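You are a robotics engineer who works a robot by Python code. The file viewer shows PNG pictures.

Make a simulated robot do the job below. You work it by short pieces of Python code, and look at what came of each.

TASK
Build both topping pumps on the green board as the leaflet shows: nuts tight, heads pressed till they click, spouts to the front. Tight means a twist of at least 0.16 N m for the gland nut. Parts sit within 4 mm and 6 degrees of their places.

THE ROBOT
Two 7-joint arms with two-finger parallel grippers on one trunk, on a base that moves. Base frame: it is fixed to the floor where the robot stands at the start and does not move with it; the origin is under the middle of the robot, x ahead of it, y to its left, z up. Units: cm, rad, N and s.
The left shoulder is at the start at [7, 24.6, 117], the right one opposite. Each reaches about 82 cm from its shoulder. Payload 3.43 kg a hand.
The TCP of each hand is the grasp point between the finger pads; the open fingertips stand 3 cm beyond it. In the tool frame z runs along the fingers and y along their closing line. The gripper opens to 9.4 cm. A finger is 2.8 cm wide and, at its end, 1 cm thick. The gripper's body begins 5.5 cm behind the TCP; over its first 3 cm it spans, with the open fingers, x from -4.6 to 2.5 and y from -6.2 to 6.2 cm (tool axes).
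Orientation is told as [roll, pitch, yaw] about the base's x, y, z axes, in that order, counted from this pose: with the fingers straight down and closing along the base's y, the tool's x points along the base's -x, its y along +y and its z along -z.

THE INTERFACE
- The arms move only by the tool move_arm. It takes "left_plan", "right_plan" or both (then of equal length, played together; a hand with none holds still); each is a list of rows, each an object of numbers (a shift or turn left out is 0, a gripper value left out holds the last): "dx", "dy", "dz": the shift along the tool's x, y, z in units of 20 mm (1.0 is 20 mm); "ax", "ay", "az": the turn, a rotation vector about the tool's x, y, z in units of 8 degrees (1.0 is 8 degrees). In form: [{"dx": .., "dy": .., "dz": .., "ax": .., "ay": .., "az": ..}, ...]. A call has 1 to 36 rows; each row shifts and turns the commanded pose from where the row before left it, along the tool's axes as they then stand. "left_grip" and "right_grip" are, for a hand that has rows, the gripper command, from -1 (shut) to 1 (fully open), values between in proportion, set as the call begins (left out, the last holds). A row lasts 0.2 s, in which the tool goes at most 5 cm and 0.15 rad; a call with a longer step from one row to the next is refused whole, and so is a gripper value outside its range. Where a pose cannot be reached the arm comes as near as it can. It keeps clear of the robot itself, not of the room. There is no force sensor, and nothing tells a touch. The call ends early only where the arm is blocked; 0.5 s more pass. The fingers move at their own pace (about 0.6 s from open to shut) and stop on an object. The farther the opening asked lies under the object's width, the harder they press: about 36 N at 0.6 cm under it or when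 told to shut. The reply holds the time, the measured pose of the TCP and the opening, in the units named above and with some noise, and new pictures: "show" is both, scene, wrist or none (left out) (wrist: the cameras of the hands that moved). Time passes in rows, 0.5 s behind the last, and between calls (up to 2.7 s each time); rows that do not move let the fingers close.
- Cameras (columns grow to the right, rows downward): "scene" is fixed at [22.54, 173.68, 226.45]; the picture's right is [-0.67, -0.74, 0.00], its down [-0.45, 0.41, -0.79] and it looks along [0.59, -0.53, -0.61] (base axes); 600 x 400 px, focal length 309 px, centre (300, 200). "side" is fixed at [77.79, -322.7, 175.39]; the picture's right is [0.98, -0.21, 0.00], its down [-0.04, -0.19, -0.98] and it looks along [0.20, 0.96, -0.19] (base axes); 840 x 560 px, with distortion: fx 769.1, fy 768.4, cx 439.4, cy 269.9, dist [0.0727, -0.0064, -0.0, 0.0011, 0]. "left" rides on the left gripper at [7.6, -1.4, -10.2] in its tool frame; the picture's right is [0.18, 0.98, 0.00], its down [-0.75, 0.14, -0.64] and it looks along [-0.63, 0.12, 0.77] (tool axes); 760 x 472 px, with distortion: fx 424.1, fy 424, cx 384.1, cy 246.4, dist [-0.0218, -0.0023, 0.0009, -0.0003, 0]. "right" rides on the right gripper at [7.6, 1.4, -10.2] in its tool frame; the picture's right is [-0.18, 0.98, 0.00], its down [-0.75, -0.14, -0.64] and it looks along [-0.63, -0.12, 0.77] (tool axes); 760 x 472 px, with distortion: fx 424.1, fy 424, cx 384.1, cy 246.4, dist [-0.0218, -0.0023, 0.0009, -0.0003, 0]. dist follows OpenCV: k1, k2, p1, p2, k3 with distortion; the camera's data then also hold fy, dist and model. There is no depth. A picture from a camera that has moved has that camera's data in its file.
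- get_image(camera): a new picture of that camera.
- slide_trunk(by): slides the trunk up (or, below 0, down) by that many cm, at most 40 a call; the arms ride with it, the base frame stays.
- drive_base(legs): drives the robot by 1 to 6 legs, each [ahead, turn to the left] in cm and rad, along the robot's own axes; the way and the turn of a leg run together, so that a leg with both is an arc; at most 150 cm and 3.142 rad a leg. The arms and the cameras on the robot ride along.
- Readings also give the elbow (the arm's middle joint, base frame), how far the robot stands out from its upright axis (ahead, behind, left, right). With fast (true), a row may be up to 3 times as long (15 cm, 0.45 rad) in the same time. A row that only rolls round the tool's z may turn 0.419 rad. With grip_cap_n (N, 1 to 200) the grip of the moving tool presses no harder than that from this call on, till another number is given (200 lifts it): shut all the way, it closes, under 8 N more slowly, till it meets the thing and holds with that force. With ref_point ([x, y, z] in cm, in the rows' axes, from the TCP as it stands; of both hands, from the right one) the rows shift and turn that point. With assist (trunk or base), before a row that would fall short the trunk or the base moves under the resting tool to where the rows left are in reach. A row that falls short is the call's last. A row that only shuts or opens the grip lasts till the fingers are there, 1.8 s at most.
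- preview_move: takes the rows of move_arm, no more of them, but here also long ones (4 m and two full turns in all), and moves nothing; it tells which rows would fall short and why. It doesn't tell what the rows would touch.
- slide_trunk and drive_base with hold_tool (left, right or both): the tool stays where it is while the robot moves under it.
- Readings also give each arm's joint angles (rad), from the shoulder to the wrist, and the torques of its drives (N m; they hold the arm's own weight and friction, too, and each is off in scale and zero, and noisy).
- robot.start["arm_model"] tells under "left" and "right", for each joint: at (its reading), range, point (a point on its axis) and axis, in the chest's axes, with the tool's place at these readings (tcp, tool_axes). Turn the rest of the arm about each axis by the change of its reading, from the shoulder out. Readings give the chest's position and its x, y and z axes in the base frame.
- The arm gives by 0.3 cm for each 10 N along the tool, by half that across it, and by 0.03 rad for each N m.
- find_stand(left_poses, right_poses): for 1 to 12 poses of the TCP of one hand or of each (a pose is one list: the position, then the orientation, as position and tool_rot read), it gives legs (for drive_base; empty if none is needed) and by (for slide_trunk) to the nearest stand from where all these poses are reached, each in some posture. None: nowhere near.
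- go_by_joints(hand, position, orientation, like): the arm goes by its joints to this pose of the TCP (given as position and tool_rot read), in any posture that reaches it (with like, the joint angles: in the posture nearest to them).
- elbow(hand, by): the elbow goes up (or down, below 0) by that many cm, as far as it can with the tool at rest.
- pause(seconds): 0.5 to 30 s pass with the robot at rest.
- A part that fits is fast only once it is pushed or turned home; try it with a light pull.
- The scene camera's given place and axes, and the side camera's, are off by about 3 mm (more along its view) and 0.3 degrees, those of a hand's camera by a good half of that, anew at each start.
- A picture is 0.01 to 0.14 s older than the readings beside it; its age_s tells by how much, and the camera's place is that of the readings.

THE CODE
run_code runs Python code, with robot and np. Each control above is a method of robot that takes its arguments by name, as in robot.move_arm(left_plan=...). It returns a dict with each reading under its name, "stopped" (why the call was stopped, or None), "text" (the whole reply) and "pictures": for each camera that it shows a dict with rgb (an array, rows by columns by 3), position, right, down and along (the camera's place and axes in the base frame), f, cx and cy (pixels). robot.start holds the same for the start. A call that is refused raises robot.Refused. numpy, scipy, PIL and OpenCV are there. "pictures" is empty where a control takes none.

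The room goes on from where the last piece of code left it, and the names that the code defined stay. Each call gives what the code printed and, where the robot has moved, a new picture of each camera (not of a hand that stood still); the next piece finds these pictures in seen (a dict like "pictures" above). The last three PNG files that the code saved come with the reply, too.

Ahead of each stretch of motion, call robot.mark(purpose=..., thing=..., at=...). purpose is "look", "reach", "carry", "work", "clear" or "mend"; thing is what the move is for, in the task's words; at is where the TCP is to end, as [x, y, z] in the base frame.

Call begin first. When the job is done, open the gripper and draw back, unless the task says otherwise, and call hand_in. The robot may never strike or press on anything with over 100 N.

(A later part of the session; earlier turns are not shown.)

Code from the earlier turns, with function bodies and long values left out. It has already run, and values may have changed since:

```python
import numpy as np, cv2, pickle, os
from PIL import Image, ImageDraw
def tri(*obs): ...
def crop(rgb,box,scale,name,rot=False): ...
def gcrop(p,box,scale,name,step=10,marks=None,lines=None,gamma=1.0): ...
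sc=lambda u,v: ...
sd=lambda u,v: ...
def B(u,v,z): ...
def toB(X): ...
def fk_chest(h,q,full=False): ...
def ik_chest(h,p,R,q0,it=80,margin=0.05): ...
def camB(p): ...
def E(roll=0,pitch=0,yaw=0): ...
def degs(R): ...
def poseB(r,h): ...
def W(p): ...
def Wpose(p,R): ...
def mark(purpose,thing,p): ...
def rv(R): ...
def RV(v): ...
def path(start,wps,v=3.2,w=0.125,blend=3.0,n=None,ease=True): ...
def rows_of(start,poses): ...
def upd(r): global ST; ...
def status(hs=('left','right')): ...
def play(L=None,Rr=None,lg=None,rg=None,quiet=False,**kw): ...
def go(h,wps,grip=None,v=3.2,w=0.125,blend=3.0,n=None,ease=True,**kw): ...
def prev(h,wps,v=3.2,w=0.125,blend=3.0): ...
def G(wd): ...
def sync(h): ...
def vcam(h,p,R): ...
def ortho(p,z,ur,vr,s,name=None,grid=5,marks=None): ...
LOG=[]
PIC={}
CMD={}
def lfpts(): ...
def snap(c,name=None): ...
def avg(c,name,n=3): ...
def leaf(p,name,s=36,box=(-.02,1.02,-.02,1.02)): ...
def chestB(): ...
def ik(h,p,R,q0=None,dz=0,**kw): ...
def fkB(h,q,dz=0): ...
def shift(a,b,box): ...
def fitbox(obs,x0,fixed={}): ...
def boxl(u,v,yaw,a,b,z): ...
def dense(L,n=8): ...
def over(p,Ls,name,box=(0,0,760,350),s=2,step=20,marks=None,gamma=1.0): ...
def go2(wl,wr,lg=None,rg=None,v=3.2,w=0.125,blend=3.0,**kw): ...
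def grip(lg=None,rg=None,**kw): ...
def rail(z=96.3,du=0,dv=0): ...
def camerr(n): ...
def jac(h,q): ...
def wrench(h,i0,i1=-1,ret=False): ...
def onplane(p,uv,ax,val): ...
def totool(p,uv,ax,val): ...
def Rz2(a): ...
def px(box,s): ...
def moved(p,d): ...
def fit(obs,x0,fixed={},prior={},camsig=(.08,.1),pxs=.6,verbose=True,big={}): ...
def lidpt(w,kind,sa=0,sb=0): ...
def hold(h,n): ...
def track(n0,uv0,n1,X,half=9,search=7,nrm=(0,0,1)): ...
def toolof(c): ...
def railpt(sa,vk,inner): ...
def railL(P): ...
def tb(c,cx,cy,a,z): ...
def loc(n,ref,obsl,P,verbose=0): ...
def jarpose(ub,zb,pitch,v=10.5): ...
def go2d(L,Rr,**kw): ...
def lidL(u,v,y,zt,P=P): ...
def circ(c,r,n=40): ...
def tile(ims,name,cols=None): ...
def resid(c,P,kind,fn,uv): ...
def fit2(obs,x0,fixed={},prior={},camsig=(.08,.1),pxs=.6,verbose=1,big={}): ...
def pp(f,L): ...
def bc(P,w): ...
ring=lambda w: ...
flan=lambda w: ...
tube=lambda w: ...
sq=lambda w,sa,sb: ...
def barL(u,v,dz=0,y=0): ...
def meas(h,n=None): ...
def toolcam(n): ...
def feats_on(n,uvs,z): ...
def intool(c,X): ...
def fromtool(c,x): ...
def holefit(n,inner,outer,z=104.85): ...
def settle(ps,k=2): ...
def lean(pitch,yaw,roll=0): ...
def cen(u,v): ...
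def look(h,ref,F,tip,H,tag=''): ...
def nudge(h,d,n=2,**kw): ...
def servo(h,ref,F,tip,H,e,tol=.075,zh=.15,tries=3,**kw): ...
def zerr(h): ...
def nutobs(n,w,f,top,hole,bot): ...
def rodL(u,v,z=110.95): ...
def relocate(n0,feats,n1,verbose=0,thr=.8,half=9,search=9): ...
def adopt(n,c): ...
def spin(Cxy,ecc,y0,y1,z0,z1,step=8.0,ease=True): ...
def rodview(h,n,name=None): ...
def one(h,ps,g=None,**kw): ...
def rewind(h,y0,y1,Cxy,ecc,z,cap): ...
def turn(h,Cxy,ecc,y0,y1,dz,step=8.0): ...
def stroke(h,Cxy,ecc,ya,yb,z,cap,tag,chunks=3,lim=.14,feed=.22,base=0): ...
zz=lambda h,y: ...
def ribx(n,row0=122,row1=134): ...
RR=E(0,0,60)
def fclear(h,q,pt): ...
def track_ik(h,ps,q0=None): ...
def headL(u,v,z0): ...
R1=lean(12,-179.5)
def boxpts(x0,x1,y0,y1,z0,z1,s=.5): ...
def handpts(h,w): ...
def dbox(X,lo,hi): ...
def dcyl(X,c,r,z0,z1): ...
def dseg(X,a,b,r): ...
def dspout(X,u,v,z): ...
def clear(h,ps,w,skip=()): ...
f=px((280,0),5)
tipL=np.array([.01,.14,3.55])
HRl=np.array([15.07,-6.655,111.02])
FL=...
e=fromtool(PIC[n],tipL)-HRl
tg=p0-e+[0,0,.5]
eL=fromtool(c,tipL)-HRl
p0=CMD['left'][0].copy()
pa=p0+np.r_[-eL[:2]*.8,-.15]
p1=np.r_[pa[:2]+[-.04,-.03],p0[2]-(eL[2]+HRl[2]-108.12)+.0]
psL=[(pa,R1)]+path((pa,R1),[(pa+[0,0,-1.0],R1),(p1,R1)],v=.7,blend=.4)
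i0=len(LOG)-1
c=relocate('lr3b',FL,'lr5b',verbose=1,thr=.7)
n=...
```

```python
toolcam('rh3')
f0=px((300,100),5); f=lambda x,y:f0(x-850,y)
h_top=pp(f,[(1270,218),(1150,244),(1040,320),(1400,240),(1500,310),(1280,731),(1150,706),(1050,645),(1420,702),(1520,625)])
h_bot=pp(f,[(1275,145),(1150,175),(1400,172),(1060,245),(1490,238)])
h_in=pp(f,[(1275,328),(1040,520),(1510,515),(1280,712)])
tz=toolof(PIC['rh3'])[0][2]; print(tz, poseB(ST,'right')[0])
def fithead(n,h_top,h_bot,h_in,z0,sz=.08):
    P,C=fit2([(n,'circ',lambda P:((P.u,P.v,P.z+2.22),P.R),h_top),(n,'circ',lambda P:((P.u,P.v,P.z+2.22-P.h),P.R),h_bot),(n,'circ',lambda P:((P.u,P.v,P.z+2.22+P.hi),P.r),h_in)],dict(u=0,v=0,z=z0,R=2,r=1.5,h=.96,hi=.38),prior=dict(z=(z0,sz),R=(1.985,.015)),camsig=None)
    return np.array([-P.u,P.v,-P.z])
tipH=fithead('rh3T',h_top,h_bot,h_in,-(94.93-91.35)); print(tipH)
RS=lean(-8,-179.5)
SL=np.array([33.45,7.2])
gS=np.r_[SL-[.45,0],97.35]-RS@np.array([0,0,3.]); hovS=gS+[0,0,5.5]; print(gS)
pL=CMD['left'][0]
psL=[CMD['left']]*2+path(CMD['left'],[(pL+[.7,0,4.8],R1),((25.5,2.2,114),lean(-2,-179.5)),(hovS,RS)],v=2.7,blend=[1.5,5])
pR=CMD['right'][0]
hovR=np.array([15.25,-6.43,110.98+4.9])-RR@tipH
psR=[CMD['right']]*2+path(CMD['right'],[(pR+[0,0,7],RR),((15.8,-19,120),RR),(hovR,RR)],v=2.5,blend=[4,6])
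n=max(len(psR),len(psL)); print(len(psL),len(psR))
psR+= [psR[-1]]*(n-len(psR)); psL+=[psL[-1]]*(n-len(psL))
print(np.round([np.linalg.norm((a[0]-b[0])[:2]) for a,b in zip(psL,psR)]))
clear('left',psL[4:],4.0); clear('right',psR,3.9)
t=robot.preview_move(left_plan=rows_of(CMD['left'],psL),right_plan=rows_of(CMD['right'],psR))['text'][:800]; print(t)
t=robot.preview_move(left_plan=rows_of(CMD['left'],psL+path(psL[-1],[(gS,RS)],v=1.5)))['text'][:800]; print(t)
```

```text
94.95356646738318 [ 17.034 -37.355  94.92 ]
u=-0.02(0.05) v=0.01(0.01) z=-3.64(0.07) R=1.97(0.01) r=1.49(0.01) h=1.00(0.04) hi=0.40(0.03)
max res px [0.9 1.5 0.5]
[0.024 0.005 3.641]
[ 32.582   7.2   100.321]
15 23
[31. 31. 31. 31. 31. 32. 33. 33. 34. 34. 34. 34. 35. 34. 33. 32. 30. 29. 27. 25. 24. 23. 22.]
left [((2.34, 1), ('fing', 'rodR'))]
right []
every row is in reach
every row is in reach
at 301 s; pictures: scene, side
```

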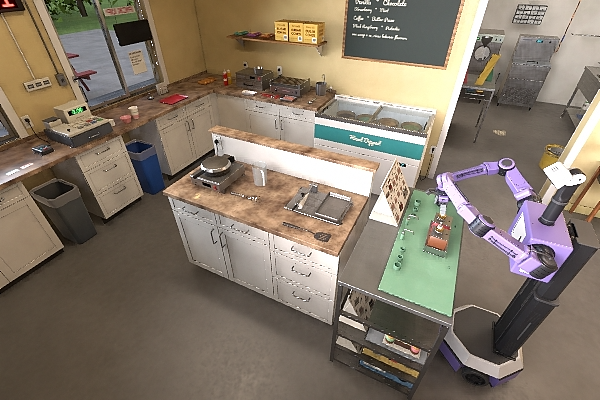

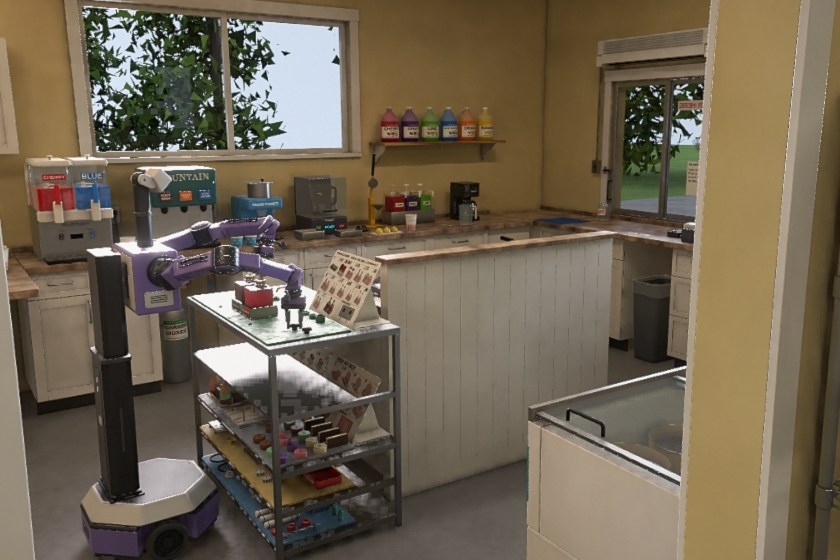

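```python
mark('carry','head to the strawberry rod; left hand on to a spout',hovR)
play(L=psL,Rr=psR,lg=G(4.0))
avg('left','ls0'); avg('right','rh4'); meas('left','ls0'); meas('right','rh4')
over(PIC['rh4'],rodL(15.25,-6.43)+[circ((15.25,-6.43,106.85),2.14)],'a.png',box=(290,0,480,260),s=4.5,step=10,gamma=.8)
gcrop(PIC['ls0'],(300,20,480,290),4.5,'b.png',10)
```

```text
left p [ 32.54   7.29 105.76] rpy [  -0.1    7.8 -179.2] w 3.98 err [-0.04  0.09 -0.06] [0.2 0.2 0.4] 
   q [1.738, 0.033, 1.471, 0.654, -0.883, -1.862, -1.93] tq [22.18, 0.52, 5.6, -2.2, -0.18, 0.08, -0.05]
right p [ 15.29  -6.36 119.46] rpy [ 0.1  0.1 59.9] w 3.84 err [ 0.02  0.05 -0.06] [-0.   0.1 -0.1] 
   q [2.522, 0.281, 0.895, 1.449, -0.084, -1.787, 0.319] tq [10.43, 1.92, 4.79, -6.96, -0.02, 0.06, -0.01]
left read [-0.038  0.088 -0.061] fk [-0.097  0.065 -0.002] cam [-0.196  0.085 -0.015]
right read [ 0.023  0.051 -0.061] fk [ 0.084 -0.035 -0.046] cam [0.116 0.096 0.045]
at 306 s; pictures: scene, right, left, side, a.png, b.png
```

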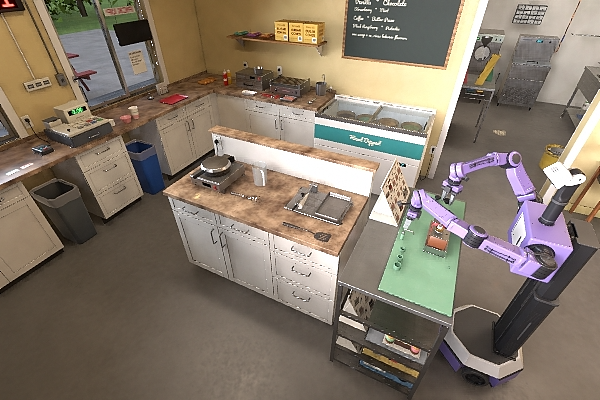

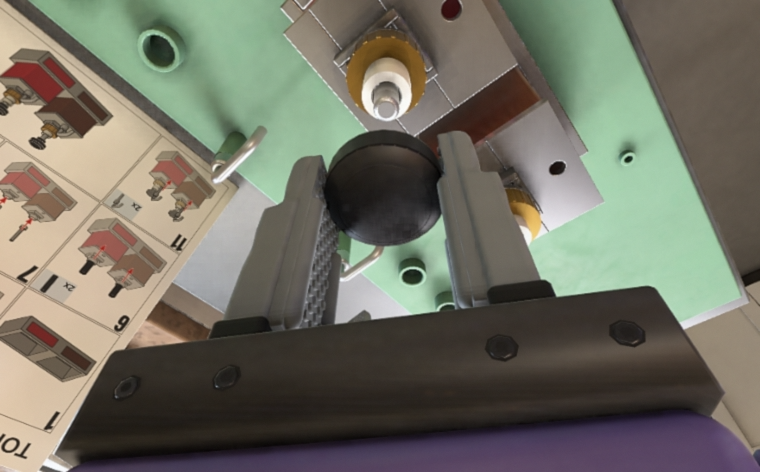

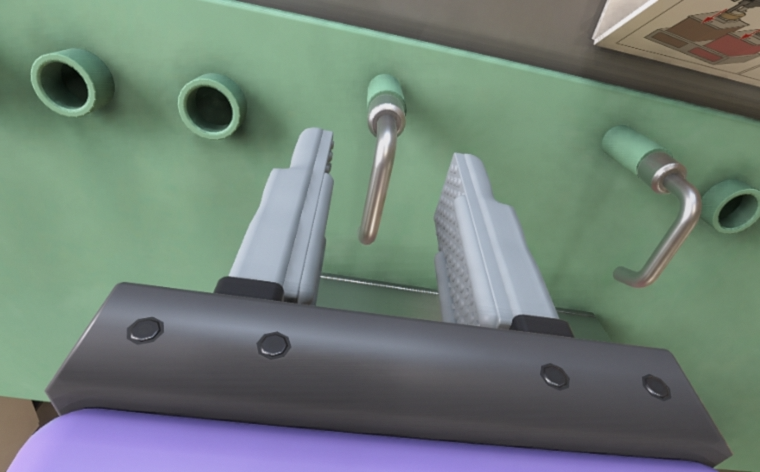

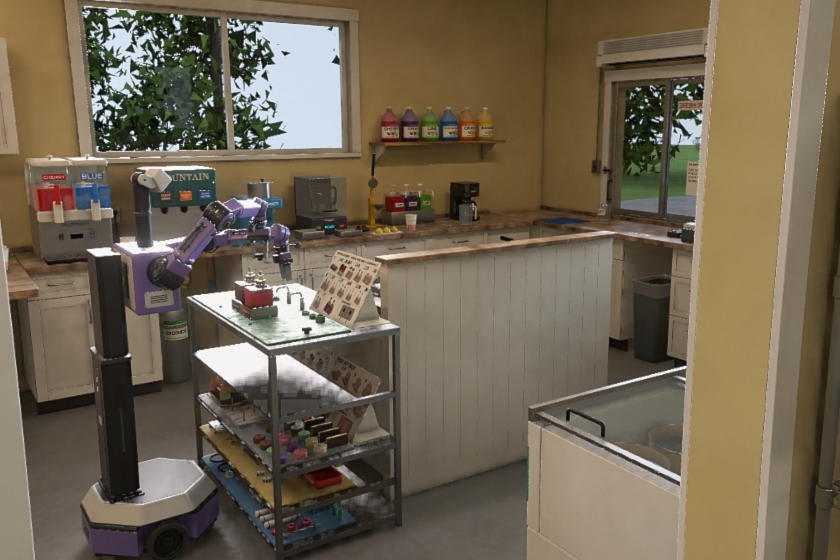

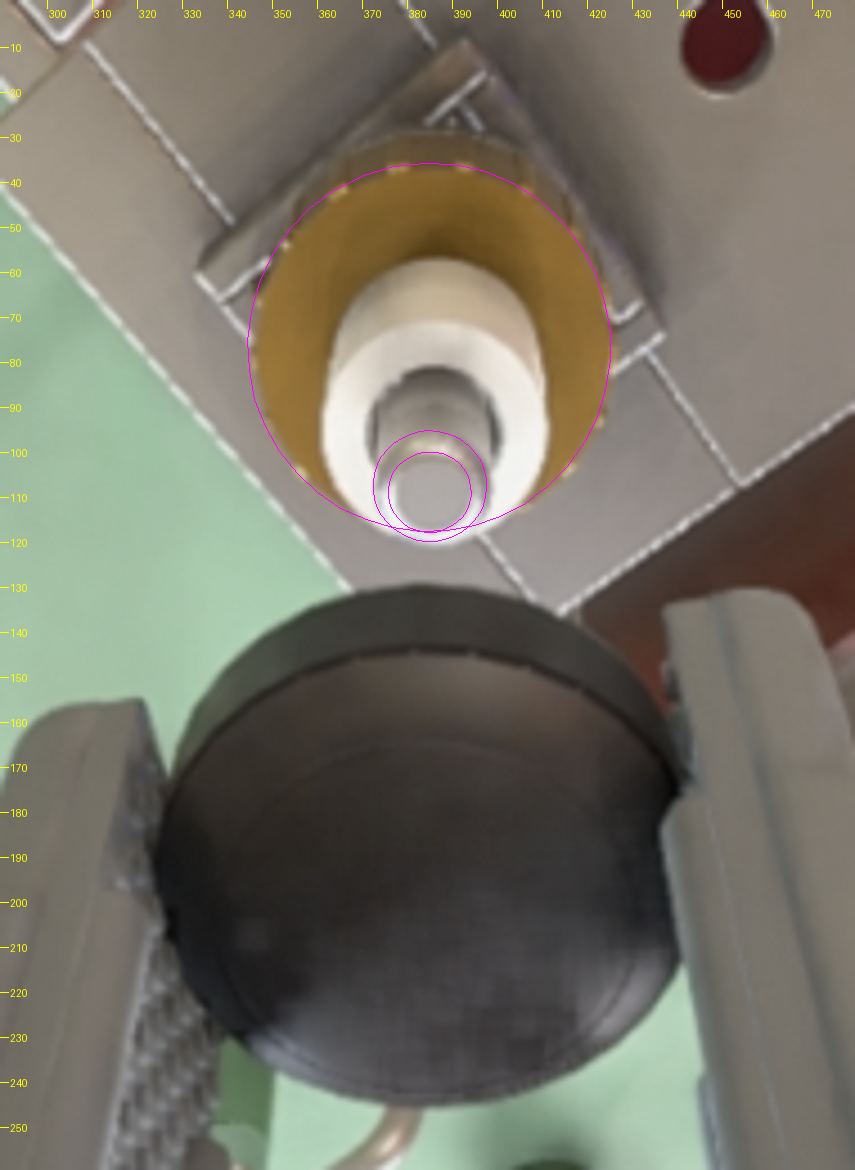

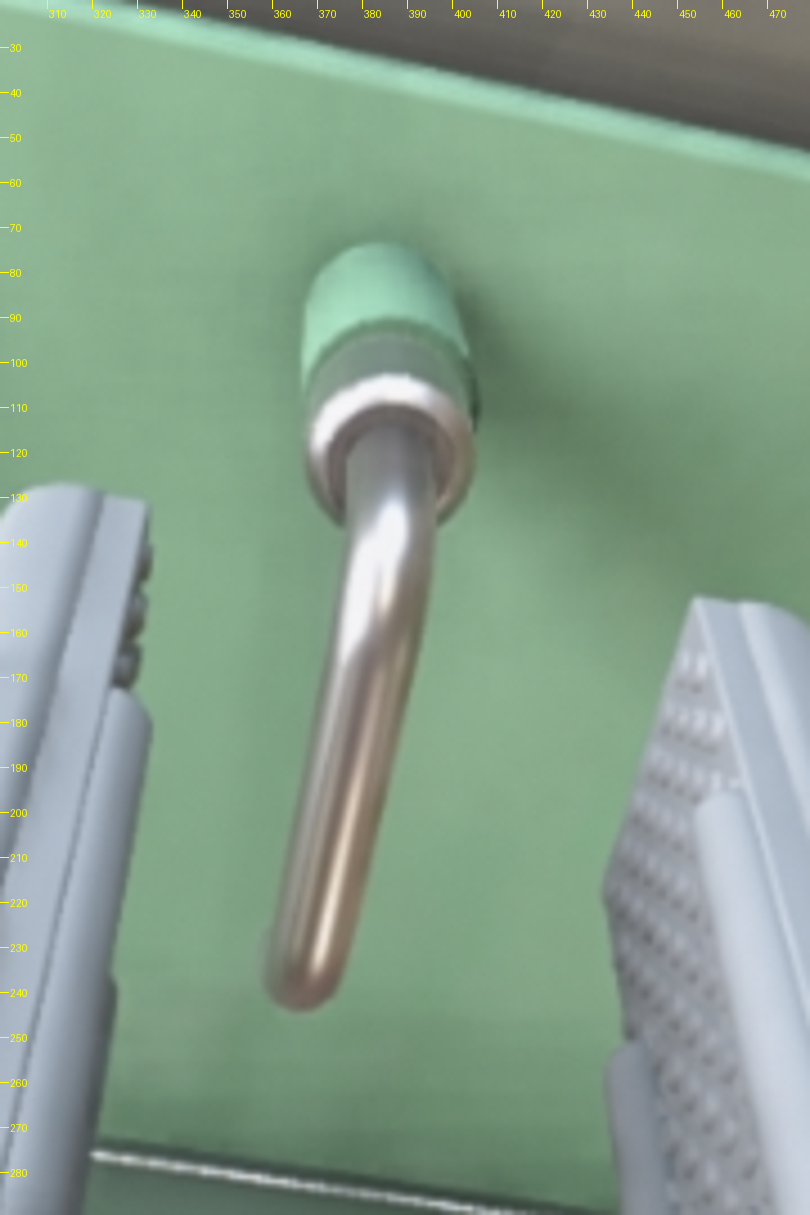

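```python
gcrop(PIC['lc1'],(230,0,650,240),4,'a.png',20)
gcrop(PIC['lc0'],(290,0,540,120),6,'b.png',10)
gcrop(PIC['rh4'],(355,65,415,130),14,'c.png',10,gamma=1.6)
```

```text
at 306 s; pictures: a.png, b.png, c.png
```

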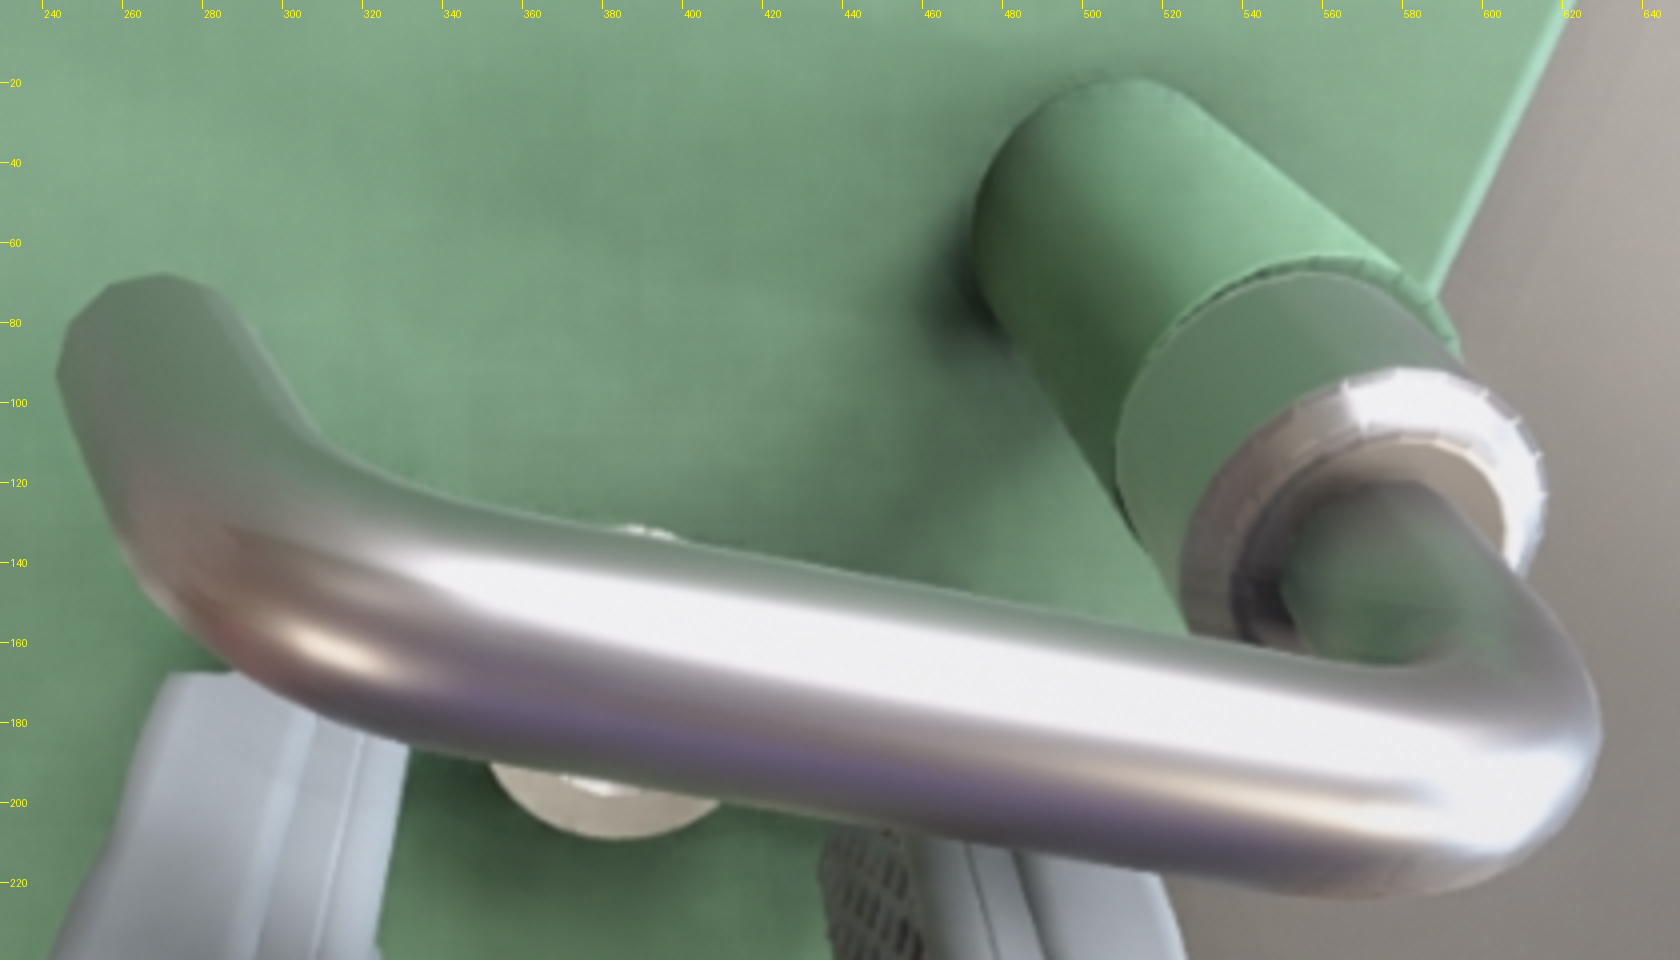

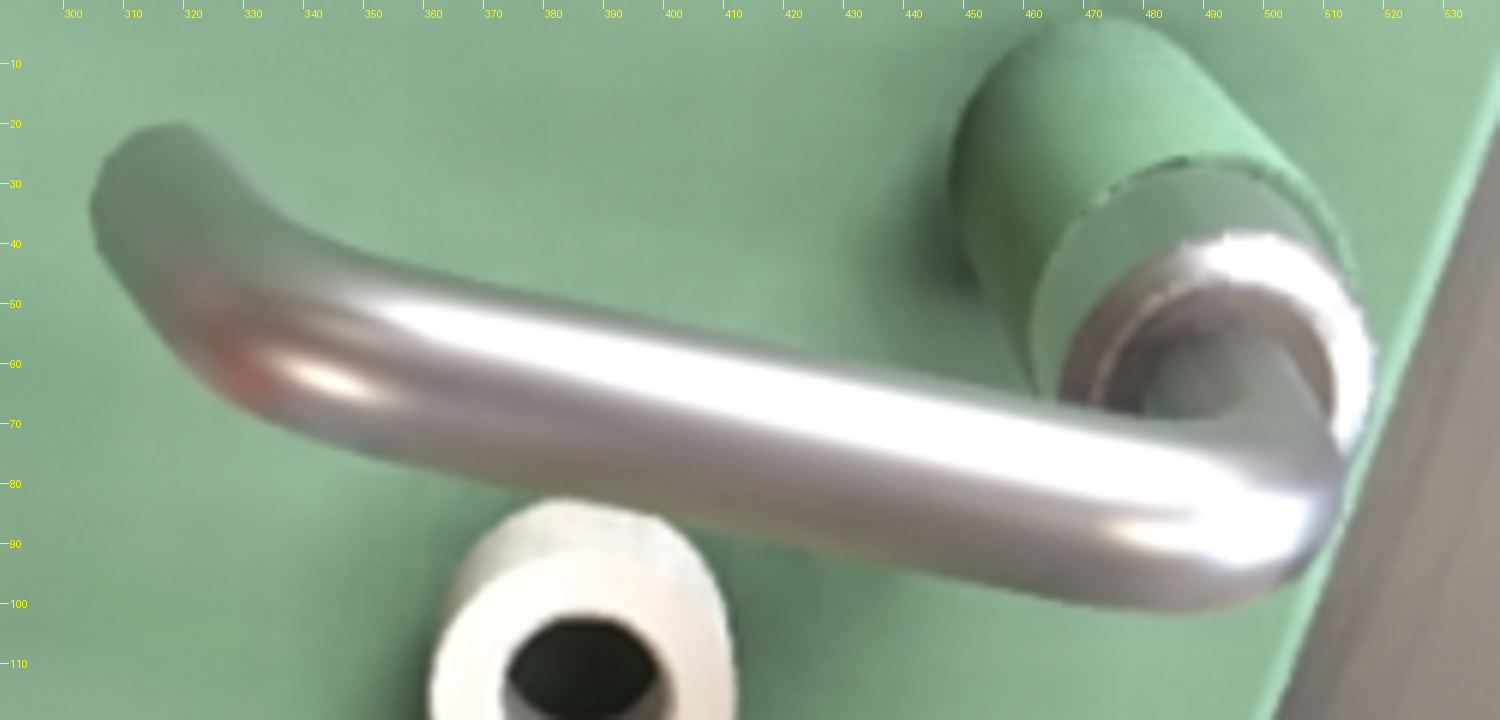

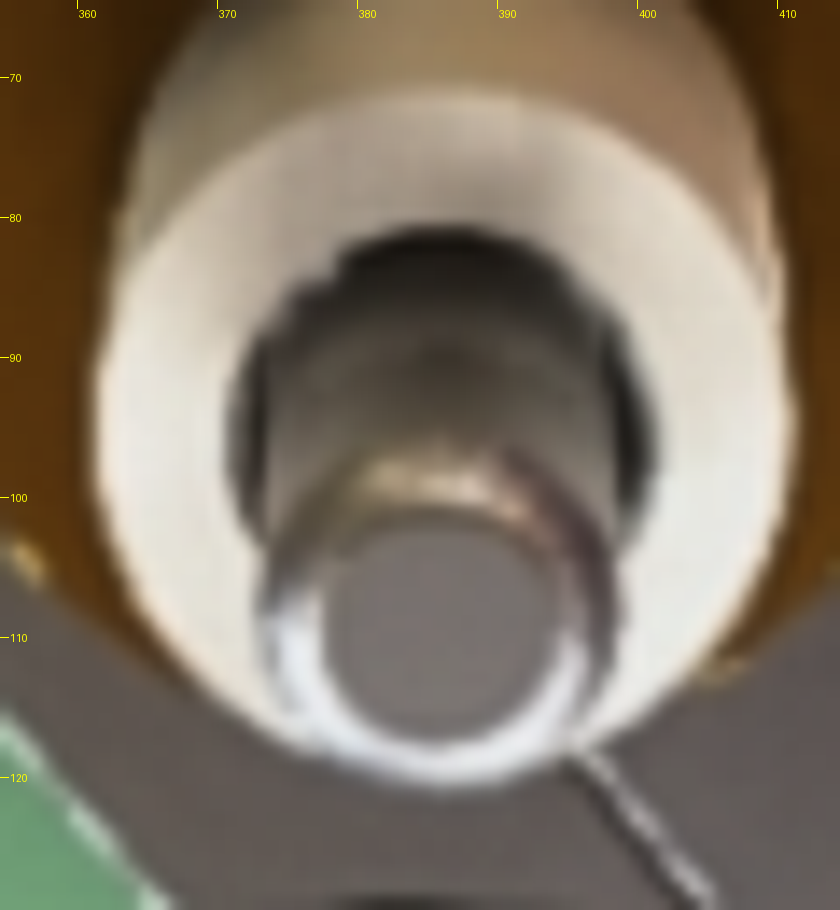

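```python
f1=px((230,0),4); f0=px((290,0),6); f2=px((300,20),4.5)
def hor(P): d=Rz2(P.y)@[-1,0,0]; return (np.array([P.u,P.v,P.zr]),P.rt,d)
o=[('lc1','circ',lambda P:((P.u,P.v,P.zs),P.rs),pp(f1,[(1180,590),(1215,490),(1293,407),(1405,367),(1482,393),(1540,455),(1547,497)])),
('lc1','circ',lambda P:((P.u,P.v,P.zs2),P.rs2),pp(f1,[(1230,590),(1290,475),(1365,437),(1440,437),(1505,500)])),
('lc1','circ',lambda P:((P.u,P.v,P.zs2),P.rt),pp(f1,[(1282,590),(1315,515),(1390,479)])),
('lc1','circ',lambda P:((P.u,P.v,P.zh),P.rs),pp(f1,[(1117,450),(1150,365),(1230,295),(1320,271),(1385,288)])),
('lc1','circ',lambda P:((P.uh,P.vh,P.zh),P.rh),pp(f1,[(1330,253),(1400,268),(1445,310),(1250,275)])),
('lc1','circ',lambda P:((P.uh,P.vh,91.35),P.rh),pp(f1,[(973,220),(1010,135),(1075,87),(1140,76)])),
('lc1','cyl',hor,pp(f1,[(560,521),(800,560),(1100,618),(1250,648),(480,760),(800,815),(1150,873)])),
('lc0','circ',lambda P:((P.u,P.v,P.zs),P.rs),pp(f0,[(1058,390),(1100,300),(1180,247),(1255,230),(1340,280),(1376,370)])),
('lc0','circ',lambda P:((P.uh,P.vh,91.35),P.rh),pp(f0,[(950,170),(985,75),(1050,25),(1110,16)])),
('lc0','cyl',hor,pp(f0,[(450,278),(700,330),(1000,392),(450,478),(800,548),(1050,600)])),
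('ls0','circ',lambda P:((P.u,P.v,P.zs),P.rs),pp(f2,[(306,450),(330,395),(392,373),(450,395),(476,450),(460,505),(325,510)])),
('ls0','circ',lambda P:((P.uh,P.vh,91.35),P.rh),pp(f2,[(383,241),(325,268),(440,272)])),
('ls0','cyl',hor,pp(f2,[(323,700),(298,820),(276,915),(410,700),(383,820),(358,930)]))]
P,C=fit2(o,dict(u=33.45,v=7.2,zs=96.8,rs=.75,zs2=96.95,rs2=.6,rt=.4,zh=95.5,uh=33.45,vh=7.2,rh=.9,zr=99.3,y=0),camsig=(.1,.1),verbose=2)
SPT=P
# the same in the frame of ls0 alone
o2=[x for x in o if x[0]=='ls0']
Q2,C=fit2(o2,dict(u=33.45,v=7.2,uh=33.45,vh=7.2,y=0),fixed=dict(zs=P.zs,rs=P.rs,rh=P.rh,zr=P.zr,rt=P.rt),camsig=None)
f=px((355,65),14)
o=[('rh4','circ',lambda P:((P.u,P.v,110.98),P.r),pp(f,[(320,630),(440,510),(562,620),(435,742),(355,712),(525,705)])),
   ('rh4','circ',lambda P:((P.u,P.v,110.83),.58),pp(f,[(262,620),(440,443),(622,610),(445,790),(320,490),(560,490)]))]
P,C=fit2(o,dict(u=15.2,v=-6.4,r=.4),camsig=None); HR=np.array([P.u,P.v,110.98])
print(fromtool(PIC['rh4'],tipH)-HR)
```

```text
u=33.27(0.02) v=7.12(0.07) zs=96.97(0.05) rs=0.90(0.01) zs2=97.09(0.05) rs2=0.67(0.01) rt=0.43(0.00) zh=95.55(0.04) uh=33.40(0.02) vh=7.16(0.07) rh=0.99(0.02) zr=99.41(0.06) y=-0.78(0.21)
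max res px [1.5 1.2 0.6 2.2 1.  0.2 1.2 0.9 0.5 0.5 0.9 0.8 0.8]
lc0 [-0.08  0.04 -0.02 -0.03  0.03 -0.04]
lc1 [-0.05 -0.12  0.04 -0.    0.12  0.15]
ls0 [ 0.16  0.07 -0.05 -0.05  0.02 -0.08]
u=33.09(0.02) v=7.08(0.01) uh=33.27(0.02) vh=7.09(0.03) y=0.15(0.32)
max res px [0.4 0.2 0.8]
u=15.23(0.01) v=-6.39(0.01) r=0.39(0.01)
max res px [0.4 0.5]
[0.134 0.052 4.945]
at 306 s; pictures: none, as the robot has not moved
```

```python
tipH=np.array([.04,.005,3.62])
f=px((290,0),4.5)
FR=feats_on('rh4',[f(742,486),f(232,222),f(90,48),f(435,47),(451,8),(517,65),(284,33),(558,167)],103.85)+feats_on('rh4',[f(197,272),f(465,40),f(663,337)],104.85)+feats_on('rh4',[(162,49)],93.2)+feats_on('rh4',[(627,157)],92)
e=fromtool(PIC['rh4'],tipH)-HR
tgtR=CMD['right'][0]-e+[0,0,.5]
psR=path(CMD['right'],[(np.r_[tgtR[:2],tgtR[2]+1.5],RR),(tgtR,RR)],v=1.0,blend=.5)
offL=toolof(PIC['ls0'])[0]-CMD['left'][0]
gS=np.array([33.09-.45,7.08,97.45])-RS@np.array([0,.12,3.])-offL*[1,1,0]; print(gS)
psL=path(CMD['left'],[(gS+[0,0,2.5],RS),(gS,RS)],v=1.3,blend=.5)
mark('carry','head onto the strawberry rod; left hand astride a spout',tgtR)
play(L=psL,Rr=psR,lg=G(3.0))
avg('left','ls1'); avg('right','rh5')
c=relocate('rh4',FR,'rh5',verbose=1,thr=.75); eR=fromtool(c,tipH)-HR; print('head-rod',eR); meas('left','ls1')
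def spoutL(u,v,z,y=0):
    d=Rz2(y)@[-1,0,0]; c=np.array([u,v,z])
    return [circ(c,.9),circ(c+[0,0,1.42],.9),circ(c+[0,0,1.54],.43),np.array([c+[0,0,1.54],c+[0,0,3.86],c+[0,0,3.86]+5*d]),circ(c-[0,0,4],.45)]
t,R=toolof(PIC['ls1']); s=t+R@np.array([0,.12,3.])+[.45,0,0]; print(s)
tile([over(PIC['ls1'],spoutL(s[0],s[1],95.55),None,box=(300,90,480,300),s=4,step=10),over(c,rodL(*HR)+[circ((15.25,-6.43,106.85),2.14)],None,box=(300,50,470,260),s=4,step=10)],'a.png')
```

```text
[ 32.418   7.115 100.421]
left p [ 32.27   7.34 100.45] rpy [  -0.1    7.8 -179.2] w 3.03 err [-0.14  0.23  0.03] [0.2 0.2 0.3] 
   q [1.639, 0.073, 1.48, 0.737, -1.005, -1.756, -1.932] tq [21.2, -0.45, 5.92, -1.7, -0.15, 0.09, -0.11]
right p [ 15.15  -6.67 114.95] rpy [ 0.1  0.1 59.9] w 3.84 err [ 0.01 -0.22 -0.1 ] [-0.   0.1 -0.1] 
   q [2.468, 0.318, 0.888, 1.559, -0.215, -1.648, 0.307] tq [10.62, 1.53, 4.94, -6.77, 0.0, 0.03, 0.01]
tracked 10 of 13 [0.9 0.6 0.3 0.2 0.5 0.1 0.2 0.4 0.3 0.4]
head-rod [-0.07  -0.174  0.482]
left read [-0.143  0.225  0.029] fk [-0.219  0.117 -0.173] cam [-0.226  0.307 -0.016]
[33.049  7.313 97.432]
at 308 s; pictures: scene, right, left, side, a.png
```

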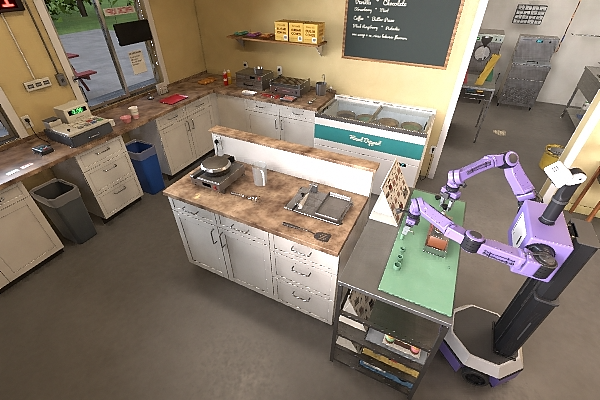

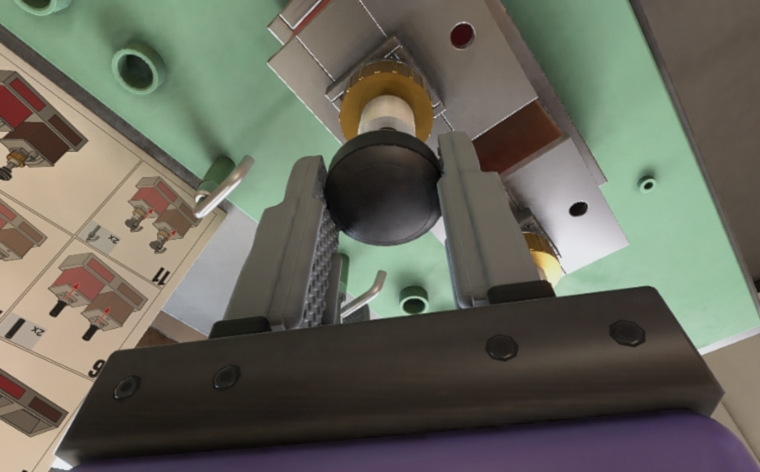

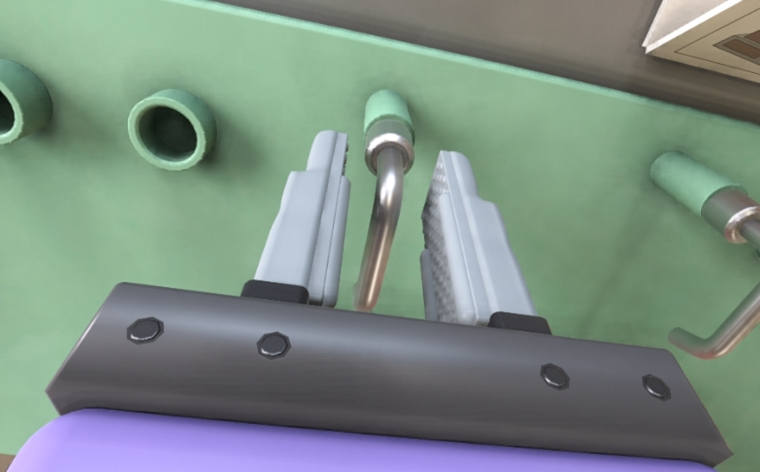

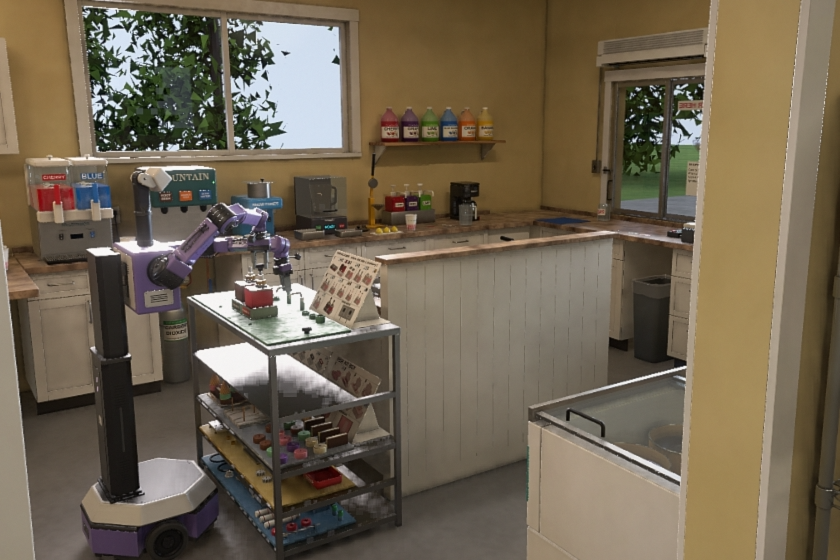

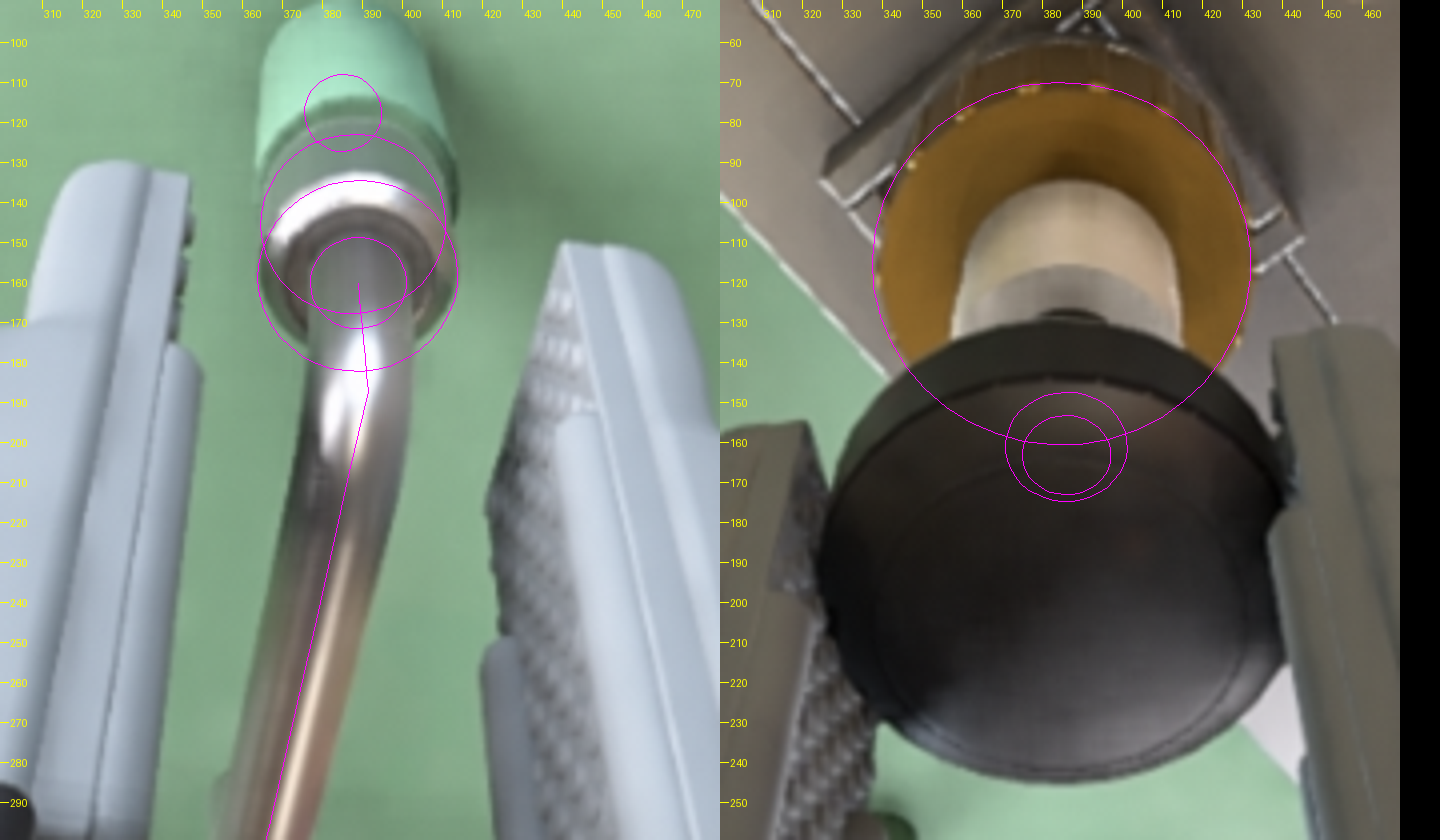

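```python
p0=CMD['right'][0].copy(); pa=p0+np.r_[-eR[:2]*.85,-.1]; p1=np.r_[pa[:2],p0[2]-eR[2]-.5]
psR=[(pa,RR),(pa+[0,0,-.1],RR)]+path((pa+[0,0,-.1],RR),[(p1,RR)],n=3,ease=False)
mark('work','head (strawberry): start on the rod; left hand grips a spout',p1)
i0=len(LOG)-1; iF=i0
play(L=[CMD['left']],Rr=psR,lg=-1)
avg('left','ls2'); avg('right','rh6'); wrench('right',i0); print(zerr('right'))
def headstate(n,ref='rh4',F=None,H=None):
    c=relocate(ref,FR if F is None else F,n,verbose=0,thr=.7); e=fromtool(c,tipH)-(HR if H is None else H)
    sh=shift(PIC['rh5'],PIC[n],(345,122,425,152)) if False else None
    g=PIC[n]['rgb'][120:160,376:392].astype(float).mean((1,2))
    print(n,'stem-rod',np.round(e,2),'cmd z',round(CMD['right'][0][2],2),'zerr',np.round(zerr('right'),2)); return e,c
e,c=headstate('rh6')
tile([gcrop(PIC['ls2'],(300,90,480,300),4,None,10),gcrop(PIC['rh6'],(300,50,470,260),4,None,10,gamma=.7)],'a.png')
```

```text
left p [ 32.3    7.29 100.46] rpy [  -0.1    7.7 -179.2] w 0.82 err [-0.12  0.17  0.04] [0.2 0.3 0.4] 
   q [1.641, 0.07, 1.48, 0.731, -1.002, -1.756, -1.934] tq [22.1, 0.2, 5.69, -1.64, -0.19, -0.03, -0.05]
right p [ 15.16  -6.32 113.97] rpy [ 0.1  0.1 59.9] w 3.84 err [-0.04 -0.02 -0.1 ] [-0.   0.1 -0.1] 
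   q [2.454, 0.311, 0.883, 1.569, -0.234, -1.616, 0.302] tq [10.76, 1.85, 4.94, -6.25, -0.04, 0.08, 0.01]
right dtq [ 0.14  0.32  0.    0.52 -0.04  0.05  0.  ] F [1.6 0.9 0.6] M [-0.2   0.38 -0.  ]
[-0.049 -0.017 -0.206]
rh6 stem-rod [-0.01  0.1  -0.54] cmd z 114.07 zerr [-0.05 -0.02 -0.21]
at 310 s; pictures: scene, right, left, side, a.png
```

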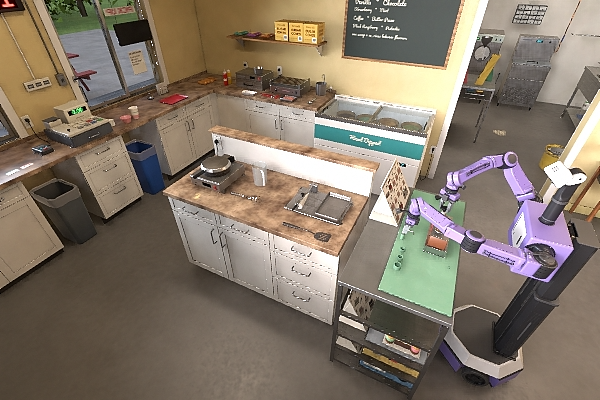

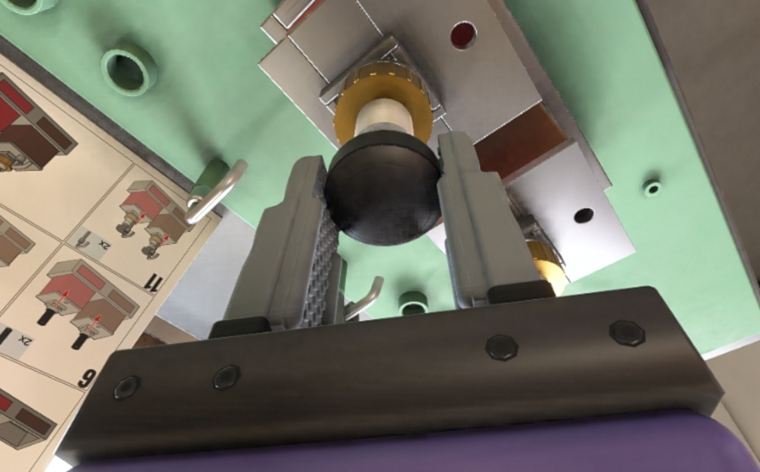

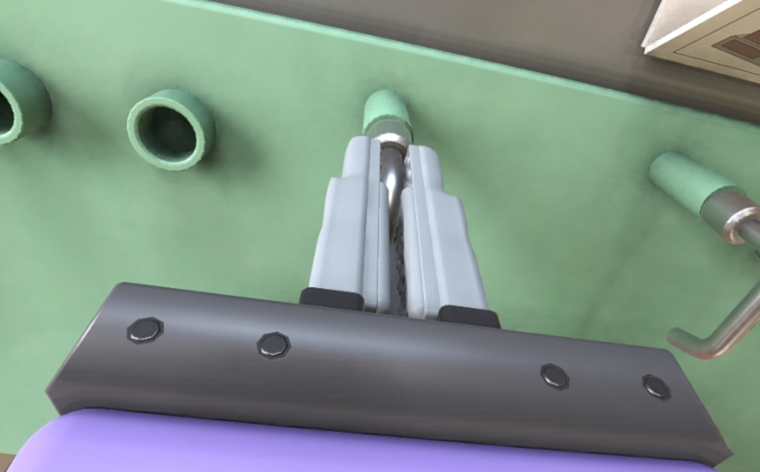

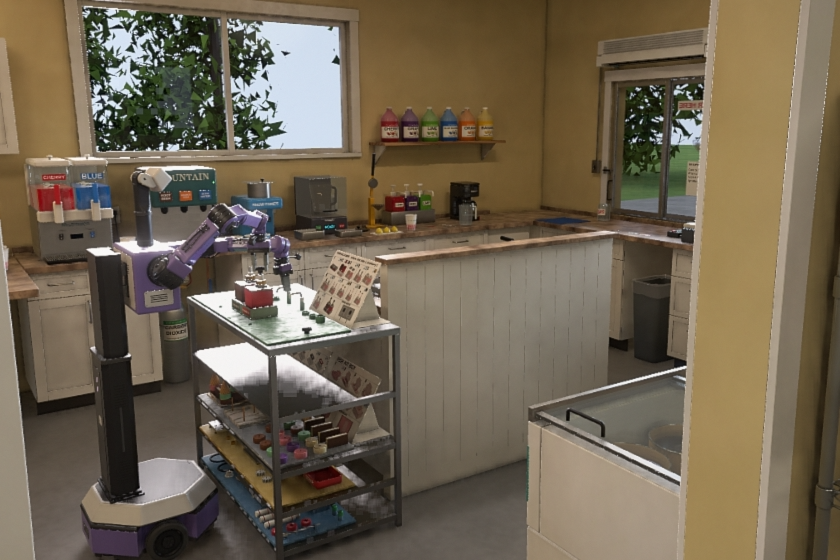

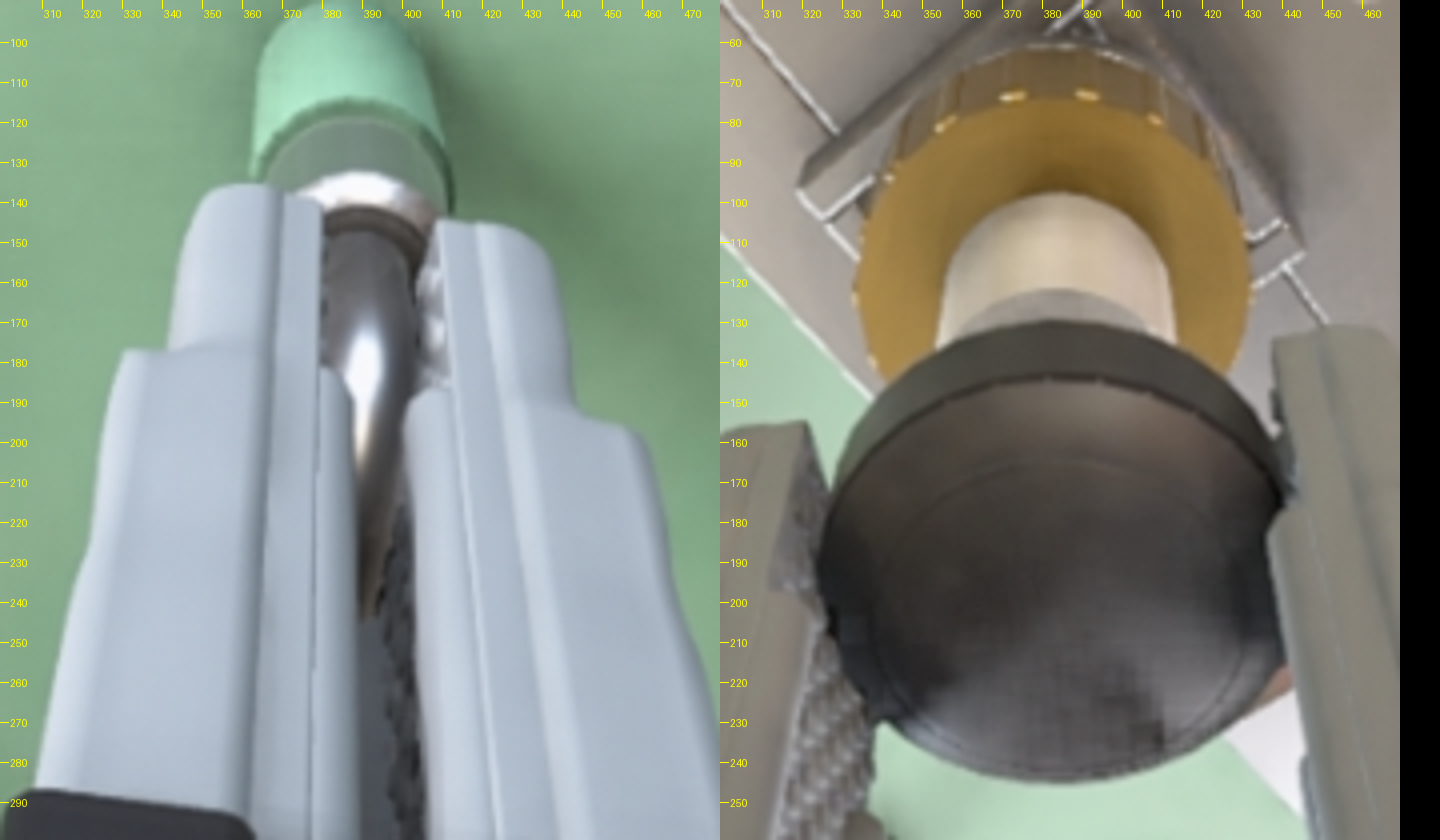

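```python
mark('work','head (strawberry): press till it clicks',CMD['right'][0]-[0,0,.8])
def slip(n,ref):
    a=PIC[ref]['rgb'][136:152,365:405].astype(float).mean((1,2)); b=PIC[n]['rgb'][126:172,365:405].astype(float).mean((1,2))
    return 136+int(a.argmin()),126+10+int(b[10:].argmin())
ims=[]
for k,dz in enumerate((-.5,-.35,-.35)):
    nudge('right',[0,-.04 if k==0 else 0,dz],n=2)
    n='rh7%d'%k; avg('right',n); F=wrench('right',iF,ret=True); e,c=headstate(n); print('slip',slip(n,'rh5'))
    ims.append(gcrop(PIC[n],(310,50,460,260),4,None,10,gamma=.7))
    if F[2]>22: break
tile(ims,'a.png')
```

```text
right dtq [-0.83 -0.05 -0.57  1.04  0.11  0.    0.01] F [1.6 0.9 2.5] M [-0.19  0.17  0.01]
rh70 stem-rod [-0.09 -0.05 -0.77] cmd z 113.57 zerr [-0.12 -0.07  0.12]
slip (144, 144)
right dtq [-3.77 -1.16 -2.37  4.34  0.18  0.34  0.03] F [ 5.   1.6 12.6] M [-0.63  0.99  0.03]
rh71 stem-rod [-0.13  0.01 -0.83] cmd z 113.22 zerr [-0.1  -0.05  0.61]
slip (144, 144)
right dtq [-6.23 -1.05 -3.74  5.63 -0.02  0.35 -0.01] F [ 4.9  2.8 18.2] M [-0.83  1.21 -0.02]
rh72 stem-rod [-0.12  0.02 -0.8 ] cmd z 112.87 zerr [-0.1  -0.05  0.92]
slip (144, 144)
at 312 s; pictures: scene, side, a.png
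```

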